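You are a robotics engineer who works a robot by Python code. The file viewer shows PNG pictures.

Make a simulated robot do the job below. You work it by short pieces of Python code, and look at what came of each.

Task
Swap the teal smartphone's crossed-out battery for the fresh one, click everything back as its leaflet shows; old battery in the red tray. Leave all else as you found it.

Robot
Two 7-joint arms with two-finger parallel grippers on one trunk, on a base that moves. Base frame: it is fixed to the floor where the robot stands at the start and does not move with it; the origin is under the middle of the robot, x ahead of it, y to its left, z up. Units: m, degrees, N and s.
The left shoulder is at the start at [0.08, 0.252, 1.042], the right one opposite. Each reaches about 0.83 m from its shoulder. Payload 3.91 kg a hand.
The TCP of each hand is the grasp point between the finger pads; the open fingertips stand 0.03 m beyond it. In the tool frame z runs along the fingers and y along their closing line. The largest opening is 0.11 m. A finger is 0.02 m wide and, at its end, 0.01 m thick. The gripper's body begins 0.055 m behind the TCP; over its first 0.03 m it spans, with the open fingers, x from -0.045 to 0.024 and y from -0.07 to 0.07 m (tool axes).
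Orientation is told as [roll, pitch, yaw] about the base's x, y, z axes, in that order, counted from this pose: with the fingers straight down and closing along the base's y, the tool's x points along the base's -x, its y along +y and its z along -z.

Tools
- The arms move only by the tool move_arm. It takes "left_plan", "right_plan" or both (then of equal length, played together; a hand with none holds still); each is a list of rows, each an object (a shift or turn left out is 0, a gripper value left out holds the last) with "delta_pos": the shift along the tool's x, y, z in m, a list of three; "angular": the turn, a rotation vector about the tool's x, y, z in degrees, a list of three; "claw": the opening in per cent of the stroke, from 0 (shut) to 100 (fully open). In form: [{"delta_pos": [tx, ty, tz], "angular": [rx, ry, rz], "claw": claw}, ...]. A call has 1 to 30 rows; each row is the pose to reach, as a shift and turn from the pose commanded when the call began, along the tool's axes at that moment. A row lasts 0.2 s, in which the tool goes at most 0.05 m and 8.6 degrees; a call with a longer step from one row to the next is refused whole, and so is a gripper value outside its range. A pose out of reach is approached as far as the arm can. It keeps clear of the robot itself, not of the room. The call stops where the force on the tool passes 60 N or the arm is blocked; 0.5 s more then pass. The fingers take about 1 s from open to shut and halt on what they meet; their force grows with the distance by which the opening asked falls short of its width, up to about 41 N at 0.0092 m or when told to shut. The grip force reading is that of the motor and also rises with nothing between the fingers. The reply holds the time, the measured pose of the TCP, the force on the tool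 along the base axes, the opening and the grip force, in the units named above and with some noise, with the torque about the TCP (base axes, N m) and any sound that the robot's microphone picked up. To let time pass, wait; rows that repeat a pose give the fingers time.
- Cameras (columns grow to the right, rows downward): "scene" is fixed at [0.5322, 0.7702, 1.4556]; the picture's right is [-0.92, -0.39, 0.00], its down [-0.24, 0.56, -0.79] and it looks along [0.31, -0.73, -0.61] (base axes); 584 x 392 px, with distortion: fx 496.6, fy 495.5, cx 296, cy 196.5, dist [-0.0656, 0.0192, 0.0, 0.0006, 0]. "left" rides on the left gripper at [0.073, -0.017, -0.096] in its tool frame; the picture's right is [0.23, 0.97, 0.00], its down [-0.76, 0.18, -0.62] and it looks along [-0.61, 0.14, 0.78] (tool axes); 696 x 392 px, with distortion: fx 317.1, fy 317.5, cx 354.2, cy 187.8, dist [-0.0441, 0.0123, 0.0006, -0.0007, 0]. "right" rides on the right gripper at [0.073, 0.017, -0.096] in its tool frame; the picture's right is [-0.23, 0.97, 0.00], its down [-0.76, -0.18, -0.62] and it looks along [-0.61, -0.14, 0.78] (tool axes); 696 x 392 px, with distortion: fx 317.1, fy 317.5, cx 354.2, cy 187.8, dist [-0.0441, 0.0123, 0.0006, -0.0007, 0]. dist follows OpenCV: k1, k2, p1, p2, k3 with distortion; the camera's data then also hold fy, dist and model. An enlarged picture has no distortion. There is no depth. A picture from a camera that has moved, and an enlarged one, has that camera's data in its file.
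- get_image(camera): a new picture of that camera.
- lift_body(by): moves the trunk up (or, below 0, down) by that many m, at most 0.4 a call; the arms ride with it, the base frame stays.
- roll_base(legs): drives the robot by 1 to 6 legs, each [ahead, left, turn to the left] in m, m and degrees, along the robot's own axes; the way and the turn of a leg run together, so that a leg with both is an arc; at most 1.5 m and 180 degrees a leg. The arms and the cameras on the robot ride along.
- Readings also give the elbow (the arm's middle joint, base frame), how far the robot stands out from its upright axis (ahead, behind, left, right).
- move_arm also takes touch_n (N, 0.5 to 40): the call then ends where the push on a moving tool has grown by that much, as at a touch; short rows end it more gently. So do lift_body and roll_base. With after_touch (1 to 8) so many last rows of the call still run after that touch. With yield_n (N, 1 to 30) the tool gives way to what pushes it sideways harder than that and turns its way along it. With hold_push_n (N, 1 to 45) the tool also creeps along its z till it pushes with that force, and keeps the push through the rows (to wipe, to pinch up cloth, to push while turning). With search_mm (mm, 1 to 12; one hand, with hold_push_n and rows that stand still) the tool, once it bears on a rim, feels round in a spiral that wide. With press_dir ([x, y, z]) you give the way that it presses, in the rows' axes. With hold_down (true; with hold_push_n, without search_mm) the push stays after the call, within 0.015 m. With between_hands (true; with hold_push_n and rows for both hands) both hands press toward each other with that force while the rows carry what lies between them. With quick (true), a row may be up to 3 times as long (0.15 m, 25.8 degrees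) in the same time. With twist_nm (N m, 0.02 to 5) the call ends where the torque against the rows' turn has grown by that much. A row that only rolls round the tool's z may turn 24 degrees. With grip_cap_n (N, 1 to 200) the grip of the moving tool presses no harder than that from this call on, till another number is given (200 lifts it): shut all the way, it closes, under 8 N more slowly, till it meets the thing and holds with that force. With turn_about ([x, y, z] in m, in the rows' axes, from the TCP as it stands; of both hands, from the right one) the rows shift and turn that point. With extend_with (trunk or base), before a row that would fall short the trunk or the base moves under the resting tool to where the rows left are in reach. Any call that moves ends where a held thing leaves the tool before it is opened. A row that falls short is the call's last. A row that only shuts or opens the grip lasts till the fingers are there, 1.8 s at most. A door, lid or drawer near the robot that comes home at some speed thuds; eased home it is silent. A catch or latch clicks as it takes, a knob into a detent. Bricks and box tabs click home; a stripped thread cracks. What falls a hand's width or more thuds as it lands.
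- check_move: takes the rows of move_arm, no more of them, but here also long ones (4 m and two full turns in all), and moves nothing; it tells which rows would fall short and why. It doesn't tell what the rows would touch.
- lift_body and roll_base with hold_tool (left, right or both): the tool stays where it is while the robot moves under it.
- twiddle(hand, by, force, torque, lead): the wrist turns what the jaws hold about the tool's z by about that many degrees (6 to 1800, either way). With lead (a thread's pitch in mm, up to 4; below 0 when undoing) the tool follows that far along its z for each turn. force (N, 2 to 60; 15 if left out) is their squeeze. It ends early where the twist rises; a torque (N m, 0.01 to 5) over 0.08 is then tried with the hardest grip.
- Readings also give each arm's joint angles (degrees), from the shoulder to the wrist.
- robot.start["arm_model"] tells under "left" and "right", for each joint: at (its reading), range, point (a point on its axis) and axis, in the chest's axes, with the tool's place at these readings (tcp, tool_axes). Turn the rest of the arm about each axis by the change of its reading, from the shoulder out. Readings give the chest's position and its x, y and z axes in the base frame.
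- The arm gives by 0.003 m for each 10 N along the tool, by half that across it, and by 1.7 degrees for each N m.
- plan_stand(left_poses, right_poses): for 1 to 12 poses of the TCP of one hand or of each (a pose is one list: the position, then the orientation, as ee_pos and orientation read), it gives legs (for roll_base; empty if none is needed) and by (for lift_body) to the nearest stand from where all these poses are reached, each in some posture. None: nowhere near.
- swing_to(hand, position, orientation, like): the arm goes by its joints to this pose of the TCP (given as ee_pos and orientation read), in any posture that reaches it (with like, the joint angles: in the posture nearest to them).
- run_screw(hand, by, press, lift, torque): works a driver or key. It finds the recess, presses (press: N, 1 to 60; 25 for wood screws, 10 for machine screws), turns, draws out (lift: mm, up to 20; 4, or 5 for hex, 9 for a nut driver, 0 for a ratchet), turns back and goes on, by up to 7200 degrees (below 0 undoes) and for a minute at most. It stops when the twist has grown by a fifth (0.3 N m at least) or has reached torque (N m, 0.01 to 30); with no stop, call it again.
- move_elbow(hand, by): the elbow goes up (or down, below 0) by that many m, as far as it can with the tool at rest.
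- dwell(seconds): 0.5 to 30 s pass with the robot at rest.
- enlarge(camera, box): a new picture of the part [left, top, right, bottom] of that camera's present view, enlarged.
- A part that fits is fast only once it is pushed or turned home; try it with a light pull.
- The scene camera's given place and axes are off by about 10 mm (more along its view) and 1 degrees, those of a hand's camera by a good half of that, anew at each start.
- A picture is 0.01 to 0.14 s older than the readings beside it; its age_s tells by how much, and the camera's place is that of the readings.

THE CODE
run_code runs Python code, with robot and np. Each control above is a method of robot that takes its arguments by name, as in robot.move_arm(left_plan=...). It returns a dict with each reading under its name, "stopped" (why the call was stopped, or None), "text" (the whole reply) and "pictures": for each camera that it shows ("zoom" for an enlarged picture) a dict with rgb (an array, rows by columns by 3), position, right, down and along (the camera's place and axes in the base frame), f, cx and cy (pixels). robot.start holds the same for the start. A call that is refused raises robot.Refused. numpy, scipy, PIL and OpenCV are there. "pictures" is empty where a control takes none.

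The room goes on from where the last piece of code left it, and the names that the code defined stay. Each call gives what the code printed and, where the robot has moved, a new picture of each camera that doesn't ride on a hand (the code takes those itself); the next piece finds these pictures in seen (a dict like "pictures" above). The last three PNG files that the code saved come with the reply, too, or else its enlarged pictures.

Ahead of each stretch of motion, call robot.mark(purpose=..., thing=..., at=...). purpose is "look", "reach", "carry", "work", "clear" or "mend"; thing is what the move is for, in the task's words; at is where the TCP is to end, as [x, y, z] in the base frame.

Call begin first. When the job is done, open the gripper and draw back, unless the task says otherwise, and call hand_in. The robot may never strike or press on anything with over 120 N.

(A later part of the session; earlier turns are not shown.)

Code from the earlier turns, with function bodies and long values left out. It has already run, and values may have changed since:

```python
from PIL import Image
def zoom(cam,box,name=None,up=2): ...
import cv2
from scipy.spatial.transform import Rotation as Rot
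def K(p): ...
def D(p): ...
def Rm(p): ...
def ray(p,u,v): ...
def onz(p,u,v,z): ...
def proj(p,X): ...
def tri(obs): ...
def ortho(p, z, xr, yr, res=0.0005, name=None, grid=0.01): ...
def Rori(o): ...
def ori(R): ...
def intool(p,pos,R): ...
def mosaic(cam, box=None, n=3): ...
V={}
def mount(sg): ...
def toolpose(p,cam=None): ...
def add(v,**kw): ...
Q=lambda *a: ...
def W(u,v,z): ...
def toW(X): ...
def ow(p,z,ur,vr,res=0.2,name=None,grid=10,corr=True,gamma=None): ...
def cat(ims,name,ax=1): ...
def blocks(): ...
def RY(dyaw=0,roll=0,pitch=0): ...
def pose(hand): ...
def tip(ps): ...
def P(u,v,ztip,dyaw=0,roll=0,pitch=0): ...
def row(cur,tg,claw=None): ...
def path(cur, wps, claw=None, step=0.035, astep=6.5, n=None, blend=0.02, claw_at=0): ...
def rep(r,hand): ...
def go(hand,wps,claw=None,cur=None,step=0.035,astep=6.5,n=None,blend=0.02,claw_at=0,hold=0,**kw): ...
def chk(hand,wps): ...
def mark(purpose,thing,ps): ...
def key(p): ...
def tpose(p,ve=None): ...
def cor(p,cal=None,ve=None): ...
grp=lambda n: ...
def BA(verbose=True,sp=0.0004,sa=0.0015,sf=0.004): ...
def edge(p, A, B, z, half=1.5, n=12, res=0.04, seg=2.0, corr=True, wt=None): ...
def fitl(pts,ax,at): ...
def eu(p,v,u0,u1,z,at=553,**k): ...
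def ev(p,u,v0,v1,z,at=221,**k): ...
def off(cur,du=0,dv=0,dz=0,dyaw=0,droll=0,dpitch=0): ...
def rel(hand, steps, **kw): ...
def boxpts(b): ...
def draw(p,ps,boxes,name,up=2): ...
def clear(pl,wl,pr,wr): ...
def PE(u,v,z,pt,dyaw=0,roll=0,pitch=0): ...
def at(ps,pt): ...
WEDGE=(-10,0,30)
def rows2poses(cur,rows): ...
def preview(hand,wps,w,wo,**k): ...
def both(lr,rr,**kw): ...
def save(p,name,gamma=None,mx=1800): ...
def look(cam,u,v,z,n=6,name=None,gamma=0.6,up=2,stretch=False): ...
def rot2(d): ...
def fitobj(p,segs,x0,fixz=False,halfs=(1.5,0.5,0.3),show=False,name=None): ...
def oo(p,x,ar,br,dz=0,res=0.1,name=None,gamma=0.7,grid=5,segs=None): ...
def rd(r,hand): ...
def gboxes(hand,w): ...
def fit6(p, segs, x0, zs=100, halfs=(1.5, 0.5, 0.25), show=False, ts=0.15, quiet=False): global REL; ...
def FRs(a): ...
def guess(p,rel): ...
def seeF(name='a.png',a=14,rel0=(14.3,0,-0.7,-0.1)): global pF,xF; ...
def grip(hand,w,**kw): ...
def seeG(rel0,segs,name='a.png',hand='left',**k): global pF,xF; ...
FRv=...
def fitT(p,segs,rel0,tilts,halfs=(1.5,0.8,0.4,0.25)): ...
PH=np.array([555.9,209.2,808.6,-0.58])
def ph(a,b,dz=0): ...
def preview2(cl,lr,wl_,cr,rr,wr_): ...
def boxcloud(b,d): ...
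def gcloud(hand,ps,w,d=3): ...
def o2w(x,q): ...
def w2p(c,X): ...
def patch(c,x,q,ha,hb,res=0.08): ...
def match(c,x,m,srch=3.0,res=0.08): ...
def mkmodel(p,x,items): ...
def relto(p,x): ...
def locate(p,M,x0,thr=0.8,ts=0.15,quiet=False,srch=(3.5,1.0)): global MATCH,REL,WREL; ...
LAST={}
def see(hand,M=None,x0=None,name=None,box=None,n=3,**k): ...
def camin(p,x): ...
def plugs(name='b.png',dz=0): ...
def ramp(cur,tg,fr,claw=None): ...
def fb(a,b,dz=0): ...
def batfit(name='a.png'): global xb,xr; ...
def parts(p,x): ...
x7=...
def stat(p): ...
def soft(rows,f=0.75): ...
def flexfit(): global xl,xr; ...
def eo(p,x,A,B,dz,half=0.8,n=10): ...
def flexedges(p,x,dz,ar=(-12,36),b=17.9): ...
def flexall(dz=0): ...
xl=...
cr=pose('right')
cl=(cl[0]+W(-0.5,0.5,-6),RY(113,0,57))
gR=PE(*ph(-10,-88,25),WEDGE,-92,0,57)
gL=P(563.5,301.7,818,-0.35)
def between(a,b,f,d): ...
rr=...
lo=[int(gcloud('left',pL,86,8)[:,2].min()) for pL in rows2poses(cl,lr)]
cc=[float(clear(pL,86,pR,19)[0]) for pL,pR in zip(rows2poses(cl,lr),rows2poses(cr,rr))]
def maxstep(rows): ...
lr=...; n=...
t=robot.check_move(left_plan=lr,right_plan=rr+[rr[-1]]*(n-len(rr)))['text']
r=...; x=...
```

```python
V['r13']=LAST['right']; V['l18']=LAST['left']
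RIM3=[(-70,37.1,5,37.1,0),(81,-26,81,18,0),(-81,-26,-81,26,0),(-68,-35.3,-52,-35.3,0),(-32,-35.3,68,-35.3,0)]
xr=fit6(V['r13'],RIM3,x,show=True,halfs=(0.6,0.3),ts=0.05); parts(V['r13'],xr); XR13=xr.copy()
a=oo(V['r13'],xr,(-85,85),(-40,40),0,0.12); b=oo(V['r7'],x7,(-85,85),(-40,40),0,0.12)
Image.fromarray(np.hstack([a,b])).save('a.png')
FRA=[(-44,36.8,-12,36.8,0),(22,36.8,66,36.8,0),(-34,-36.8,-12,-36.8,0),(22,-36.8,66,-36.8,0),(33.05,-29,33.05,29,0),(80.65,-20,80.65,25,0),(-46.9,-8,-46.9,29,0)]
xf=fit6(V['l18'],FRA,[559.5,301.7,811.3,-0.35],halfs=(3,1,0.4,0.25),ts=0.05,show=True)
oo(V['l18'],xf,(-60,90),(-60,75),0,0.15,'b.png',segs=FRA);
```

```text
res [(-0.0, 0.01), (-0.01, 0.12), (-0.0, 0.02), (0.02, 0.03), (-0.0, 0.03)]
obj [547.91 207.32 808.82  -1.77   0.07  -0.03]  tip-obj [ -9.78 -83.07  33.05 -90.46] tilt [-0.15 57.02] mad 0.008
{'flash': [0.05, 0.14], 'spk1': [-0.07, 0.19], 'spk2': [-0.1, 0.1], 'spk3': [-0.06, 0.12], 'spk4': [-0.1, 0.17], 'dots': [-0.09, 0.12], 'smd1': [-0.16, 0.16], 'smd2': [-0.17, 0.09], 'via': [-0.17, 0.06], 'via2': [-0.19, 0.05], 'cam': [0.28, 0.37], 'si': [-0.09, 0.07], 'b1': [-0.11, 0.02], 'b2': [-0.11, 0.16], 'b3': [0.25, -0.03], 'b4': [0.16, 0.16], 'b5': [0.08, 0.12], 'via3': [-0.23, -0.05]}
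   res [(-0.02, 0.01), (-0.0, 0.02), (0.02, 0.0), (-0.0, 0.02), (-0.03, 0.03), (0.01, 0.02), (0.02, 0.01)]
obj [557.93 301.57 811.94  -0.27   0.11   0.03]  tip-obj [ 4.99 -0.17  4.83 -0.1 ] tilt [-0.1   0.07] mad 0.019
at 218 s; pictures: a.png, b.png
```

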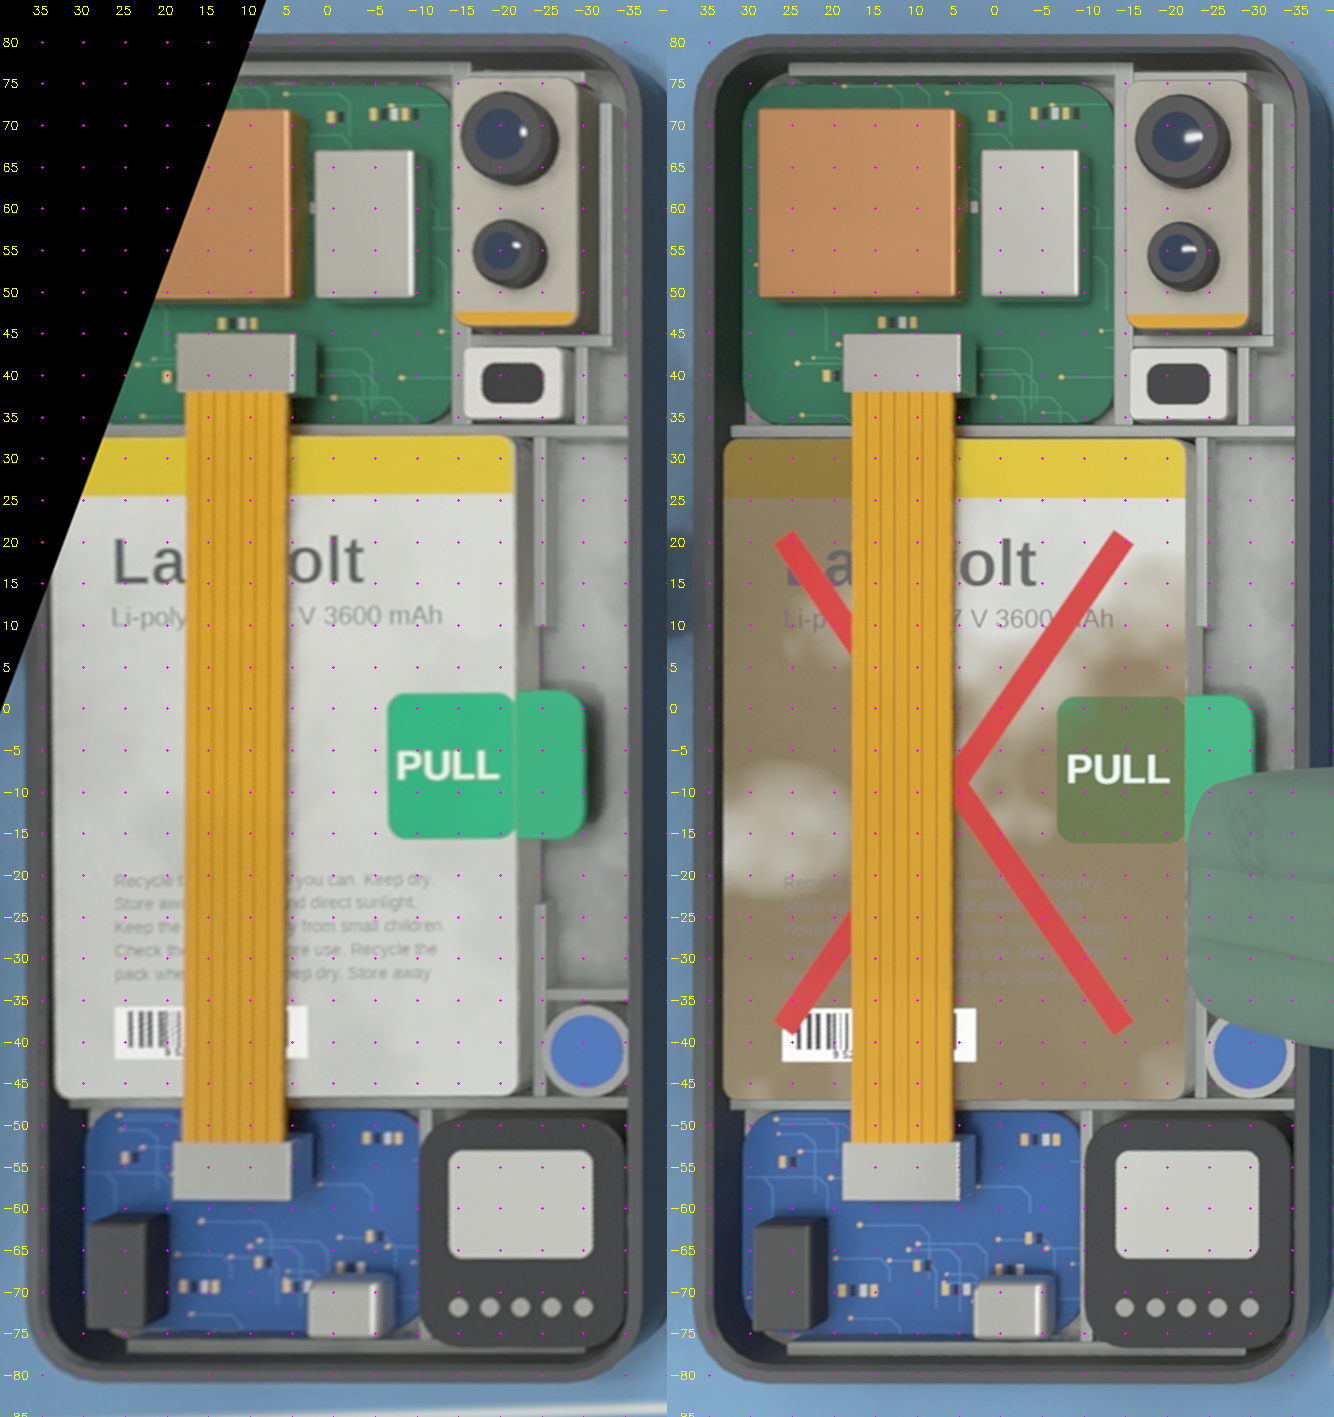

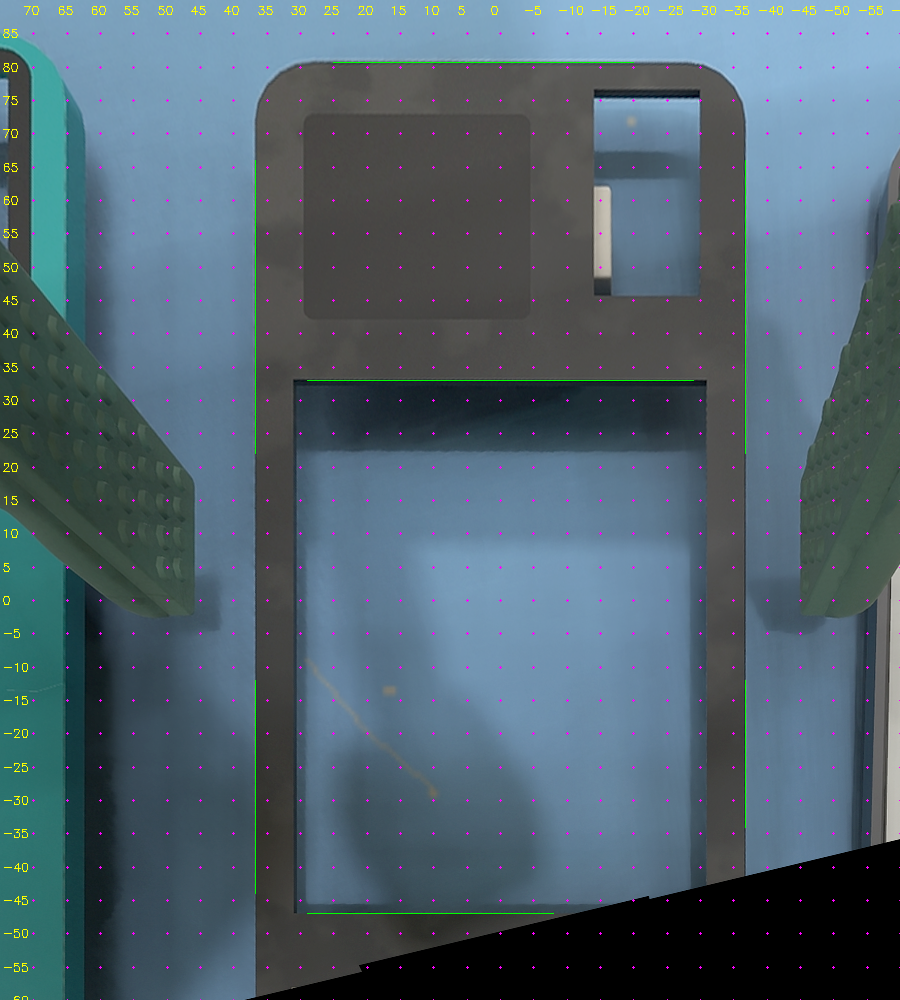

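```python
PH[:]=[548.3,207.4,808.6,-1.8]
mark('reach','inner frame',off(pose('left'),dz=-6.5))
r=rel('left',[(0,0.05,-1.5,0.03,80),(0,0.15,-3.8,0.1),(0,0.17,-5.6,0.1),(0,0.17,-6.3,0.1),(0,0.17,-6.5,0.1)])
p=mosaic('left',[140,0,570,300],3); LAST['left']=p
xf=fit6(p,FRA,xf,halfs=(3,1,0.4,0.25),ts=0.05,show=True); save(p,'l.png',0.7)
```

```text
left t 219.6 tip [563.87 301.44 812.21] ori [-0.13  0.04 -0.42] | read [562.2 302.5 810.8] F [-0.2  0.6  0.5] M [-0.02  0.03  0.02] w 0.08 g 0.0 stop None
    {"left joints allow a turn about the tool's z of": [20.0, -320.0]}
   res [(0.0, 0.02), (-0.0, 0.01), (0.0, 0.0), (0.02, 0.02), (0.0, 0.02), (0.0, 0.02), (0.03, 0.01)]
obj [558.19 301.32 812.28  -0.34   0.23   0.03]  tip-obj [ 5.69  0.15 -0.09 -0.08] tilt [-0.13  0.04] mad 0.003
at 220 s; pictures: scene, l.png
```

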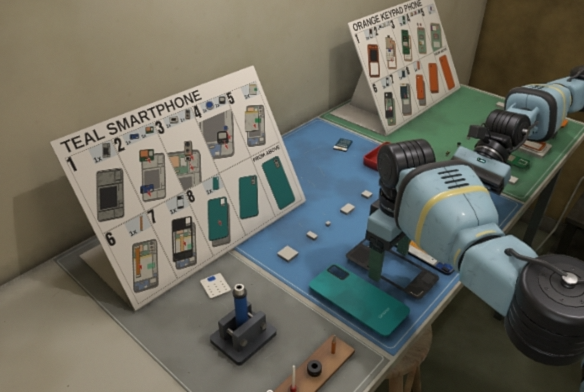

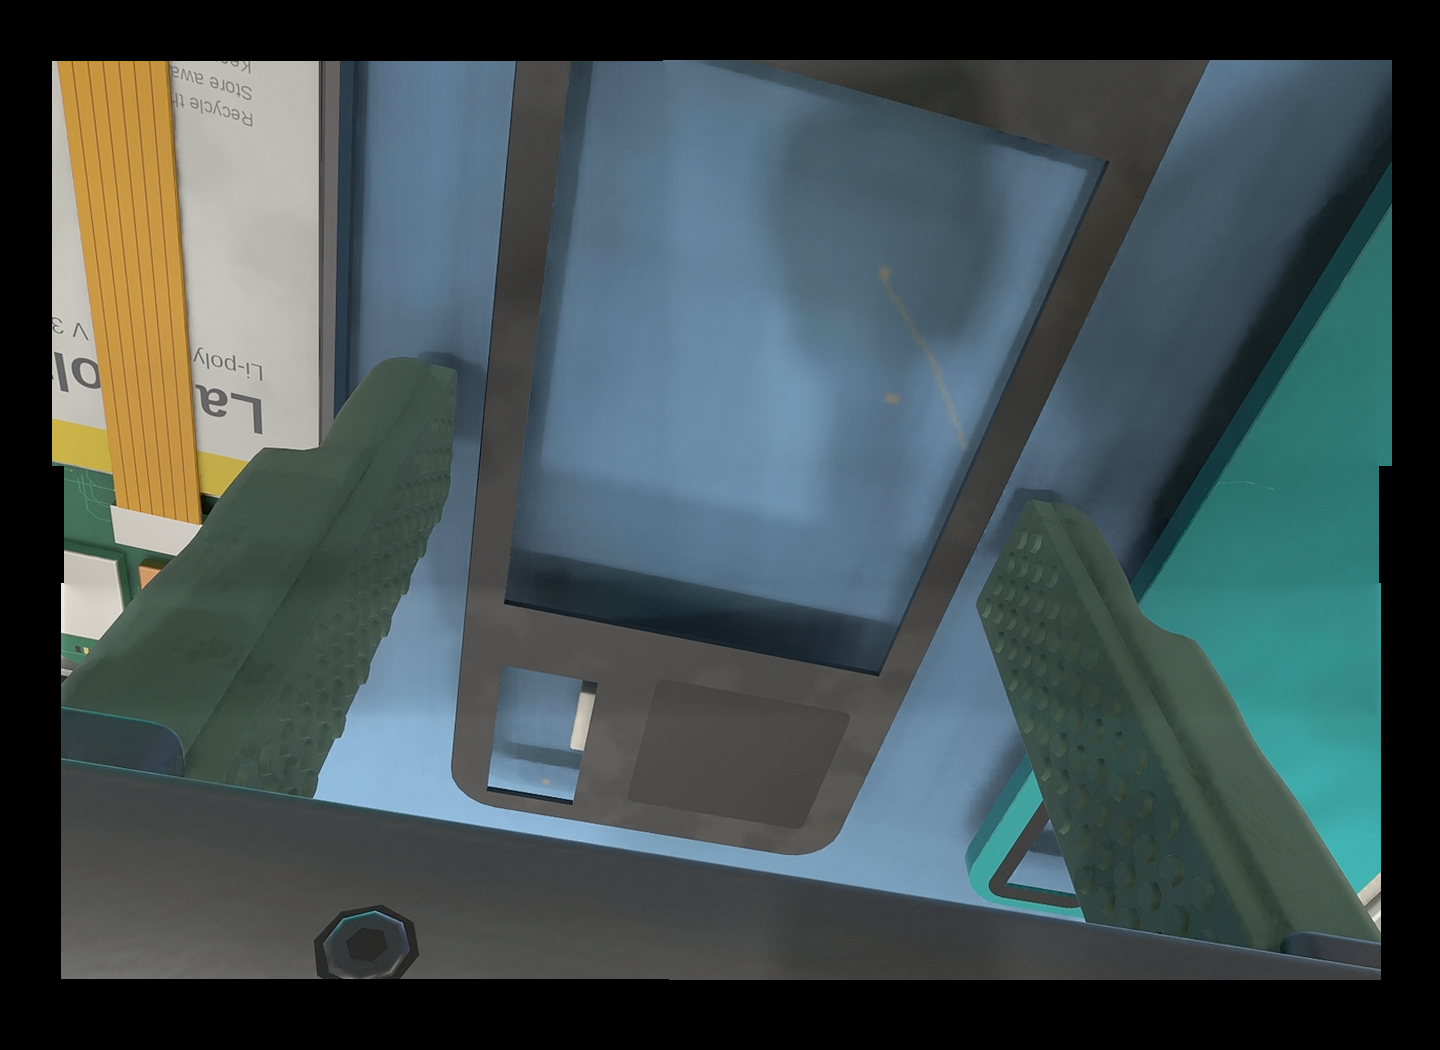

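```python
r=rel('left',[(0,-0.05,-0.9,0),(0,-0.1,-1.5,0)])
p=mosaic('left',[140,0,570,300],3); xf=fit6(p,FRA,xf,halfs=(3,1,0.4,0.25),ts=0.05)
if -2.9<REL[2]<-1.25 and abs(REL[1])<1.5:
    r=grip('left',64,grip_cap_n=14)
    p=mosaic('left',[140,0,570,300],3); xf=fit6(p,FRA,xf,halfs=(2,0.9,0.4,0.25),ts=1,show=True)
LAST['left']=p; save(p,'l.png',0.7)
```

```text
left t 220.2 tip [562.32 300.   809.67] ori [-0.15  0.15 -0.43] | read [560.8 301.6 809.2] F [-0.4 -0.3 -0.9] M [ 0.01 -0.01 -0.01] w 0.08 g 0.0 stop None
    {"left joints allow a turn about the tool's z of": [20.0, -320.0]}
obj [557.35 300.63 811.25  -0.35   0.11   0.01]  tip-obj [ 4.97 -0.6  -1.59 -0.08] tilt [-0.15  0.15] mad 0.007
left t 221.2 tip [562.71 299.63 809.54] ori [-0.16  0.17 -0.41] | read [561.2 301.3 809.1] F [0.4 0.1 0.2] M [-0.01  0.03  0.  ] w 0.0729 g 11.2 stop None
    {'left_mean force': [0.06, -0.04, 0.14], 'right_mean force': [0.16, 0.01, -0.1], "left joints allow a turn about the tool's z of": [20.0, -320.0]}
   res [(-0.0, 0.01), (-0.01, 0.02), (-0.0, 0.01), (0.02, 0.01), (-0.0, 0.02), (0.0, 0.01), (0.02, 0.01)]
obj [557.43 299.61 811.17  -0.37   0.11   0.03]  tip-obj [ 5.28  0.06 -1.64 -0.04] tilt [-0.16  0.17] mad 0.004
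at 221 s; pictures: scene, l.png
```

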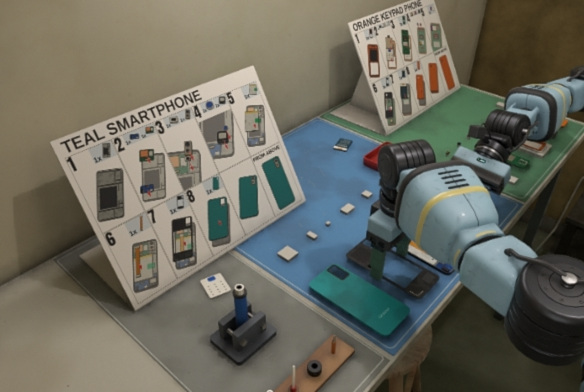

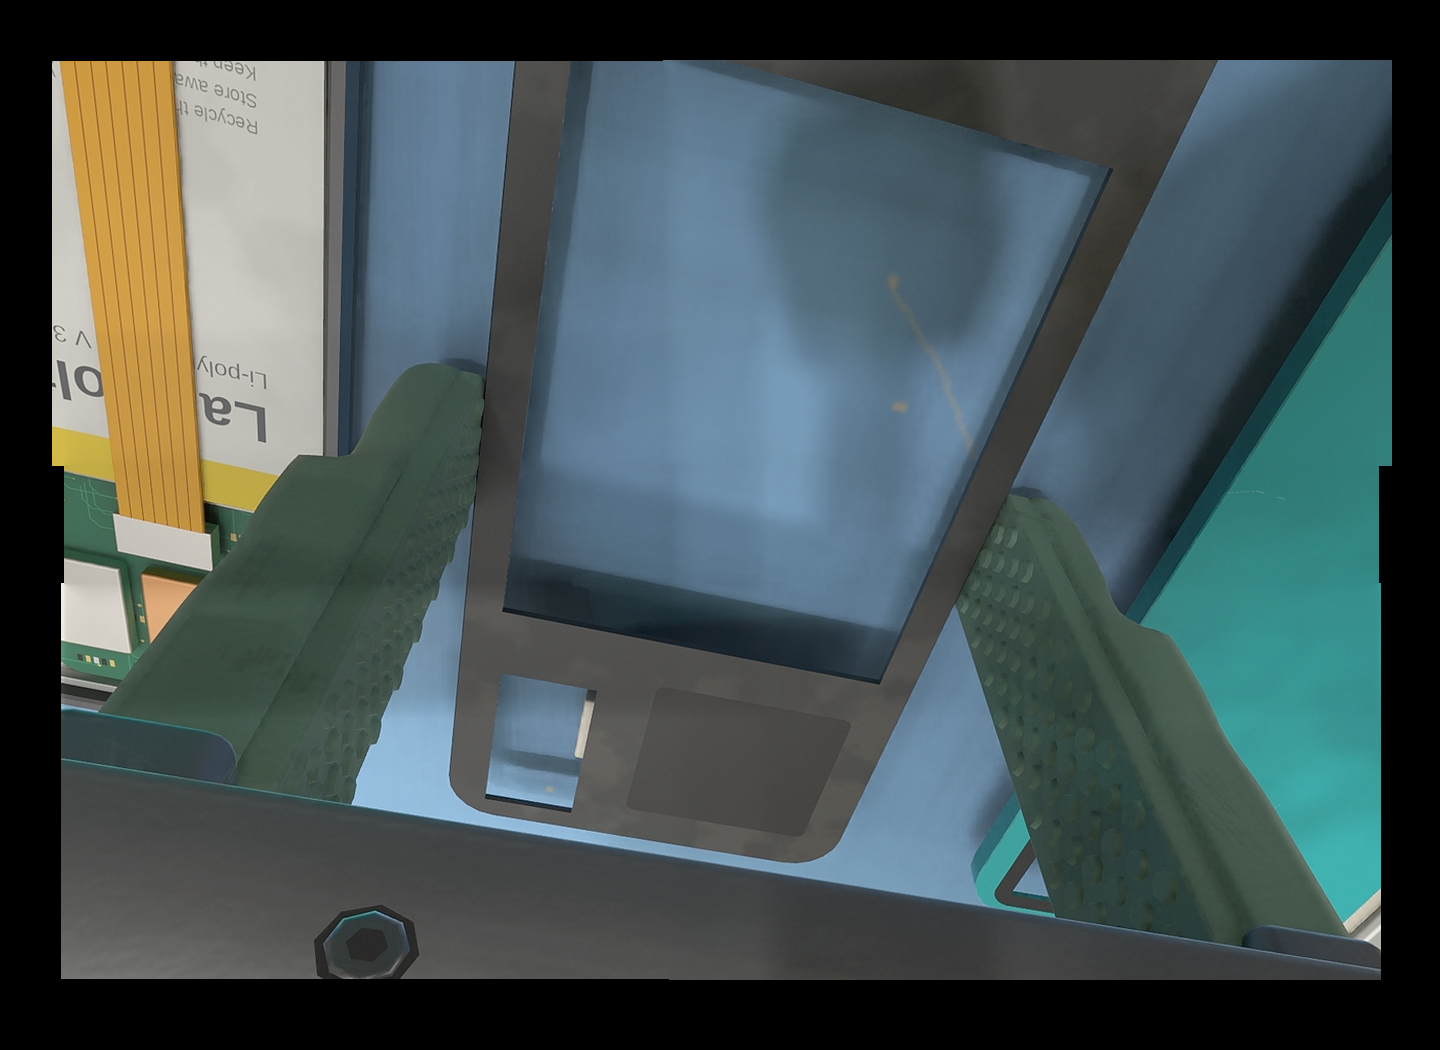

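```python
V['lFrameGrip']=LAST['left']; REL_FR=REL.copy()
cl=pose('left')
gH=P(*ph(5.3,0.06,4.2),PH[3]-0.04,-0.16,0.17)
rows=soft(path(cl,[off(cl,dz=10,dv=-1),off(gH,dz=7,dv=3),gH],step=0.022,blend=0.008))
print([tip(p).round().tolist() for p in rows2poses(cl,rows)],clear(gH,73,pose('right'),0))
t=robot.check_move(left_plan=rows)['text']; print(t)
def views():
    for h_,bx in(('left',[140,0,570,300]),('right',[140,0,570,140])):
        LAST[h_]=mosaic(h_,bx,3); save(LAST[h_],h_[0]+'.png',0.6)
if 'every row' in t:
    mark('carry','inner frame',gH)
    r=robot.move_arm(left_plan=rows); rep(r,'left')
    views()
```

```text
[[563.0, 299.0, 816.0], [561.0, 285.0, 820.0], [559.0, 264.0, 820.0], [557.0, 244.0, 820.0], [555.0, 223.0, 820.0], [554.0, 210.0, 817.0], [554.0, 208.0, 814.0], [554.0, 207.0, 813.0]] (np.float64(25.4), array([541., 155., 850.]), array([541., 130., 850.]))
every row is in reach
left t 223.0 tip [554.5  209.29 812.19] ori [ 0.03  0.02 -1.48] | read [553.2 208.7 813.1] F [0.  0.2 0.5] M [-0.01 -0.01 -0.03] w 0.0729 g 11.8 stop None
    {"left joints allow a turn about the tool's z of": [30.0, -310.0]}
at 223 s; pictures: scene, l.png, r.png
```

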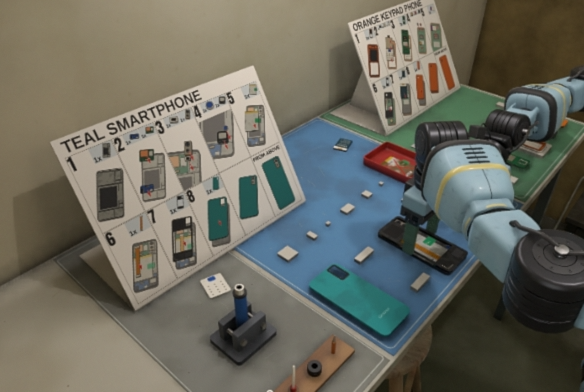

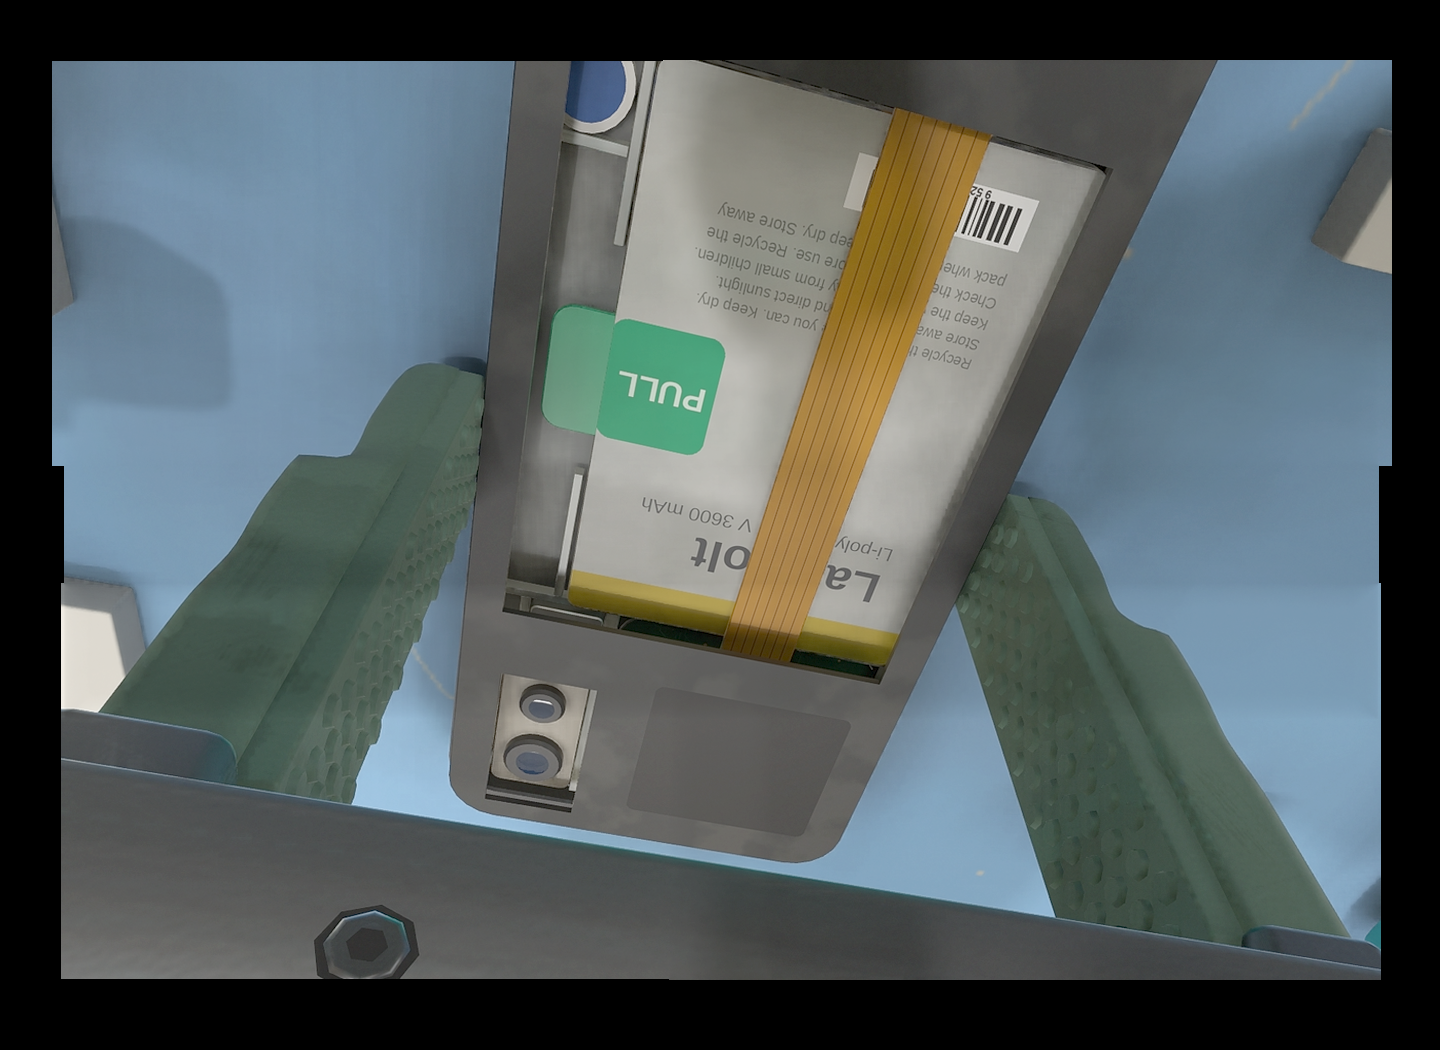

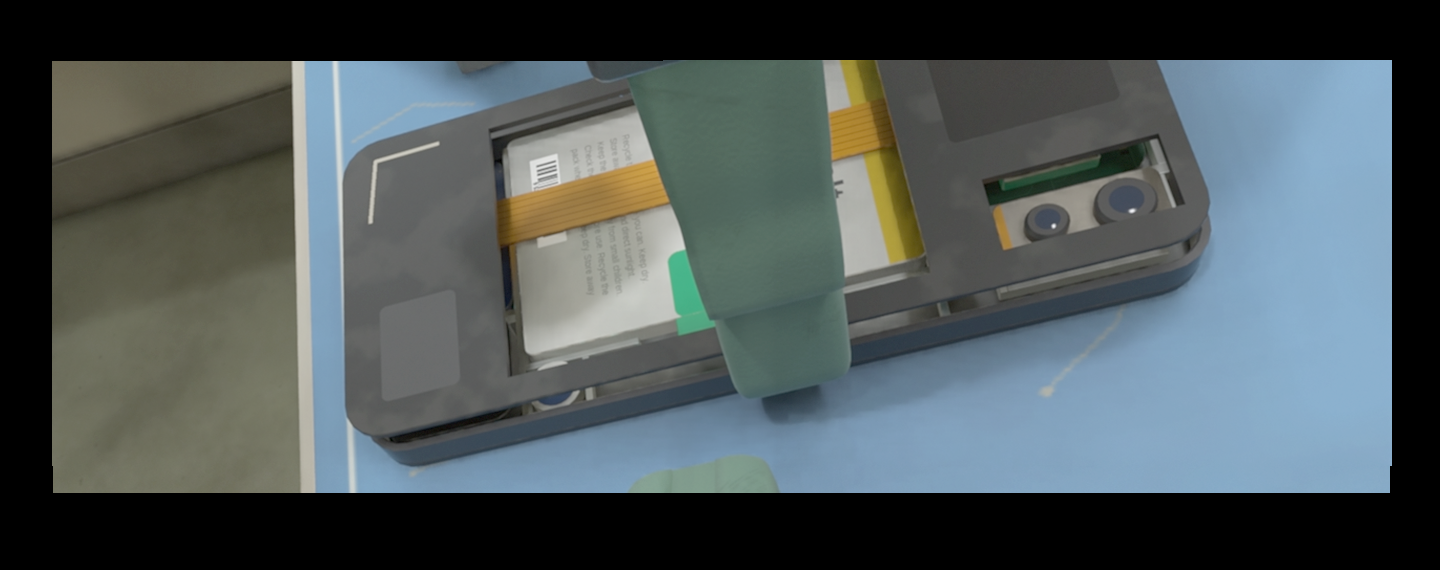

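```python
FRR=[(-80.7,-26,-80.7,26,0),(80.65,-26,80.65,10,0),(-70,36.8,-35,36.8,0),(-46.9,-27,-46.9,-12,0),(-46.9,5,-46.9,12,0),(33.05,-24,33.05,15,0),(-40,-31,-15,-31,0),(20,-31,30,-31,0)]
BODR=[(-66,-37.1,-12,-37.1,0),(22,-37.1,66,-37.1,0)]
MB2=mkmodel(V['r13'],XR13,dict(olt=(17,-0.5,-1.05,4,4),La=(17,22.5,-1.05,4,3.5),mAh=(11,-9,-1.05,2.5,5),pull=(-7,-14.5,-1.05,3,7),tabA=(1.8,-7.2,-1.05,3,3),tabB=(-15.7,-7.2,-1.05,3,3),bar=(-39,22.8,-1.05,4,3.8),txt=(-26,-8,-1.05,6,6),txt2=(-26,22.5,-1.05,6,3.5),rib1=(10,-25.2,-2.7,2.5,1.6),rib2=(-23.5,-25.2,-2.7,2.5,1.6)))
def inph(y,x): return np.r_[(y[:2]-x[:2])@rot2(x[3]),y[2]-x[2],y[3]-x[3],y[4:6]-x[4:6]]
def asw(q,x): return np.r_[x[:2]+rot2(x[3])@np.array(q[:2]),x[2]+q[2],x[3]+q[3]]
def framefit():
    global xl,xf,qL,qR
    p=LAST['left']
    xf=fit6(p,FRA[:6],guess(p,REL_FR),halfs=(1.5,0.6,0.25),ts=0.3,quiet=True); print('grip',REL.round(2))
    xl=locate(p,MB2,PH,srch=(5,2,1),ts=0.03,thr=0.6); qL=inph(xf,xl); print('left: frame in phone',qL.round(2))
    flexedges(p,xl,0,ar=(-40,28)); flexedges(p,xl,0,ar=(-40,28),b=5.9)
    p=dict(LAST['right']); p.update({k:V['r13'][k] for k in('position','right','down','along')})
    y=fit6(p,FRR,asw(qL,XR13),halfs=(1.0,0.5,0.25),ts=0.1,quiet=True,show=True); qR=inph(y,XR13); print('right: frame in phone',qR.round(2))
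    a=oo(p,y,(-88,88),(-50,42),0,0.12,segs=FRR,gamma=0.5); b=oo(LAST['left'],xf,(-88,88),(-42,42),0,0.12,gamma=0.5)
    Image.fromarray(np.hstack([a,b])).save('a.png')
    g=lambda im:cv2.cvtColor(np.asarray(im),cv2.COLOR_RGB2GRAY).astype(np.float32)
    for nm,sl in(('mat',np.s_[350:420,1010:1110]),('corner',np.s_[440:480,370:440]),('corner2',np.s_[270:310,1150:1215])):
        T=g(V['r13']['rgb'])[sl]; I=g(p['rgb'])[sl[0].start-8:sl[0].stop+8,sl[1].start-8:sl[1].stop+8]
        S=cv2.matchTemplate(cv2.resize(I,None,fx=4,fy=4),cv2.resize(T,None,fx=4,fy=4),cv2.TM_CCOEFF_NORMED); i,j=np.unravel_index(S.argmax(),S.shape); print(nm,(j/4-8,i/4-8),round(float(S.max()),2),end='; ')
    print()
print(LAST['right']['cx'],V['r13']['cx'],LAST['right']['cy'],V['r13']['cy'])
framefit(); flexedges(V['r13'],XR13,0,ar=(-40,28))
```

```text
717.5999999999999 717.5999999999999 638.4000000000001 638.4000000000001
grip [ 5.29  0.08 -1.67 -0.01]
left obj [550.78 208.38 808.03  -1.75   0.02   0.  ] tip-obj [3.69 1.02 4.16 0.28] wedge [13.7  1.1  4.2] tilt [0.03 0.02] n 9 / 11 med 0.33
left: frame in phone [-1.6   0.91  5.8   0.28  0.24  0.22]
edge b at far plug 18.02 near plug 18.62 yaw -0.35 | plug a 36.62 20
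edge b at far plug 5.95 near plug 6.43 yaw -0.28 | plug a 36.62 17
   res [(0.0, 0.02), (-0.03, 0.09), (-0.0, 0.03), (-0.05, 0.02), (-0.06, 0.02), (0.07, 0.03), (0.03, 0.06), (-0.06, 0.01)]
right: frame in phone [-1.7   0.74  5.92  0.13  0.58  0.21]
mat (np.float64(0.0), np.float64(1.25)) 0.88; corner (np.float64(0.75), np.float64(0.75)) 0.95; corner2 (np.float64(-0.75), np.float64(1.25)) 0.98; 
edge b at far plug 17.65 near plug 18.02 yaw -0.21 | plug a 38.10 19
at 223 s; pictures: a.png
```

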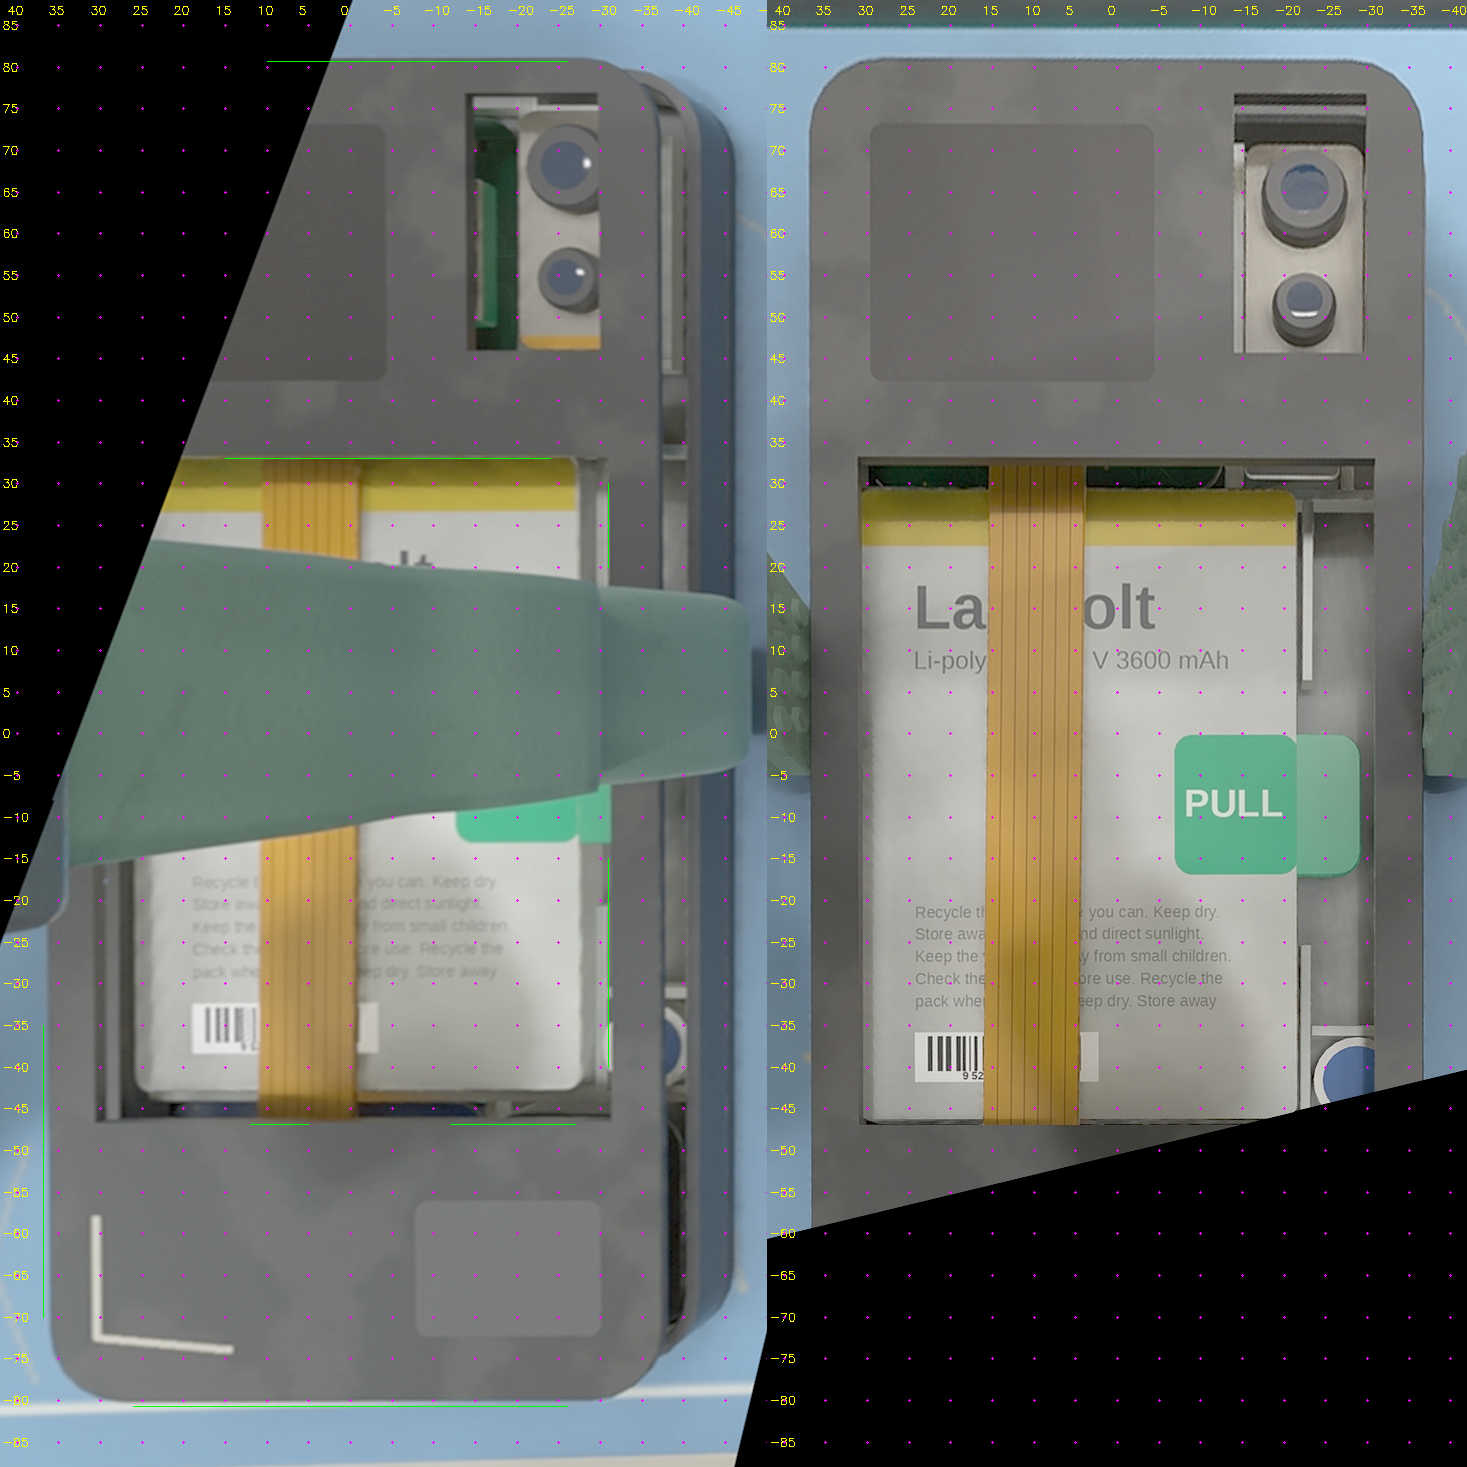

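```python
r=rel('left',[(0.6,-0.3,-0.8,-0.08),(1.3,-0.7,-1.9,-0.18),(1.6,-0.9,-2.6,-0.22),(1.62,-0.9,-2.9,-0.22)])
views(); framefit()
```

```text
left t 223.9 tip [556.01 206.48 810.37] ori [ 0.03 -0.05 -2.  ] | read [554.5 207.1 809.7] F [-0.3 -0.1 -0.1] M [0.   0.02 0.01] w 0.0729 g 11.7 stop None
    {"left joints allow a turn about the tool's z of": [30.0, -320.0]}
grip [ 5.25  0.09 -1.65 -0.05]
left obj [550.33 205.94 808.9   -1.76   0.02   0.  ] tip-obj [ 5.66  0.72  1.47 -0.24] wedge [15.7  0.7  1.5] tilt [ 0.03 -0.05] n 9 / 11 med 0.41
left: frame in phone [ 0.41  0.65  3.1  -0.19  0.27  0.25]
edge b at far plug 18.16 near plug 18.59 yaw -0.26 | plug a 36.62 19
edge b at far plug 6.04 near plug 6.46 yaw -0.25 | plug a 36.62 17
   res [(0.02, 0.02), (-0.05, 0.07), (0.0, 0.03), (-0.08, 0.06), (-0.08, 0.0), (0.05, 0.02), (0.03, 0.02), (-0.07, 0.02)]
right: frame in phone [ 0.27  0.47  3.31 -0.43  0.54  0.16]
mat (np.float64(0.25), np.float64(0.5)) 0.87; corner (np.float64(1.0), np.float64(-0.25)) 0.96; corner2 (np.float64(-2.25), np.float64(1.25)) 0.96;
at 224 s; pictures: scene, l.png, r.png, a.png
```

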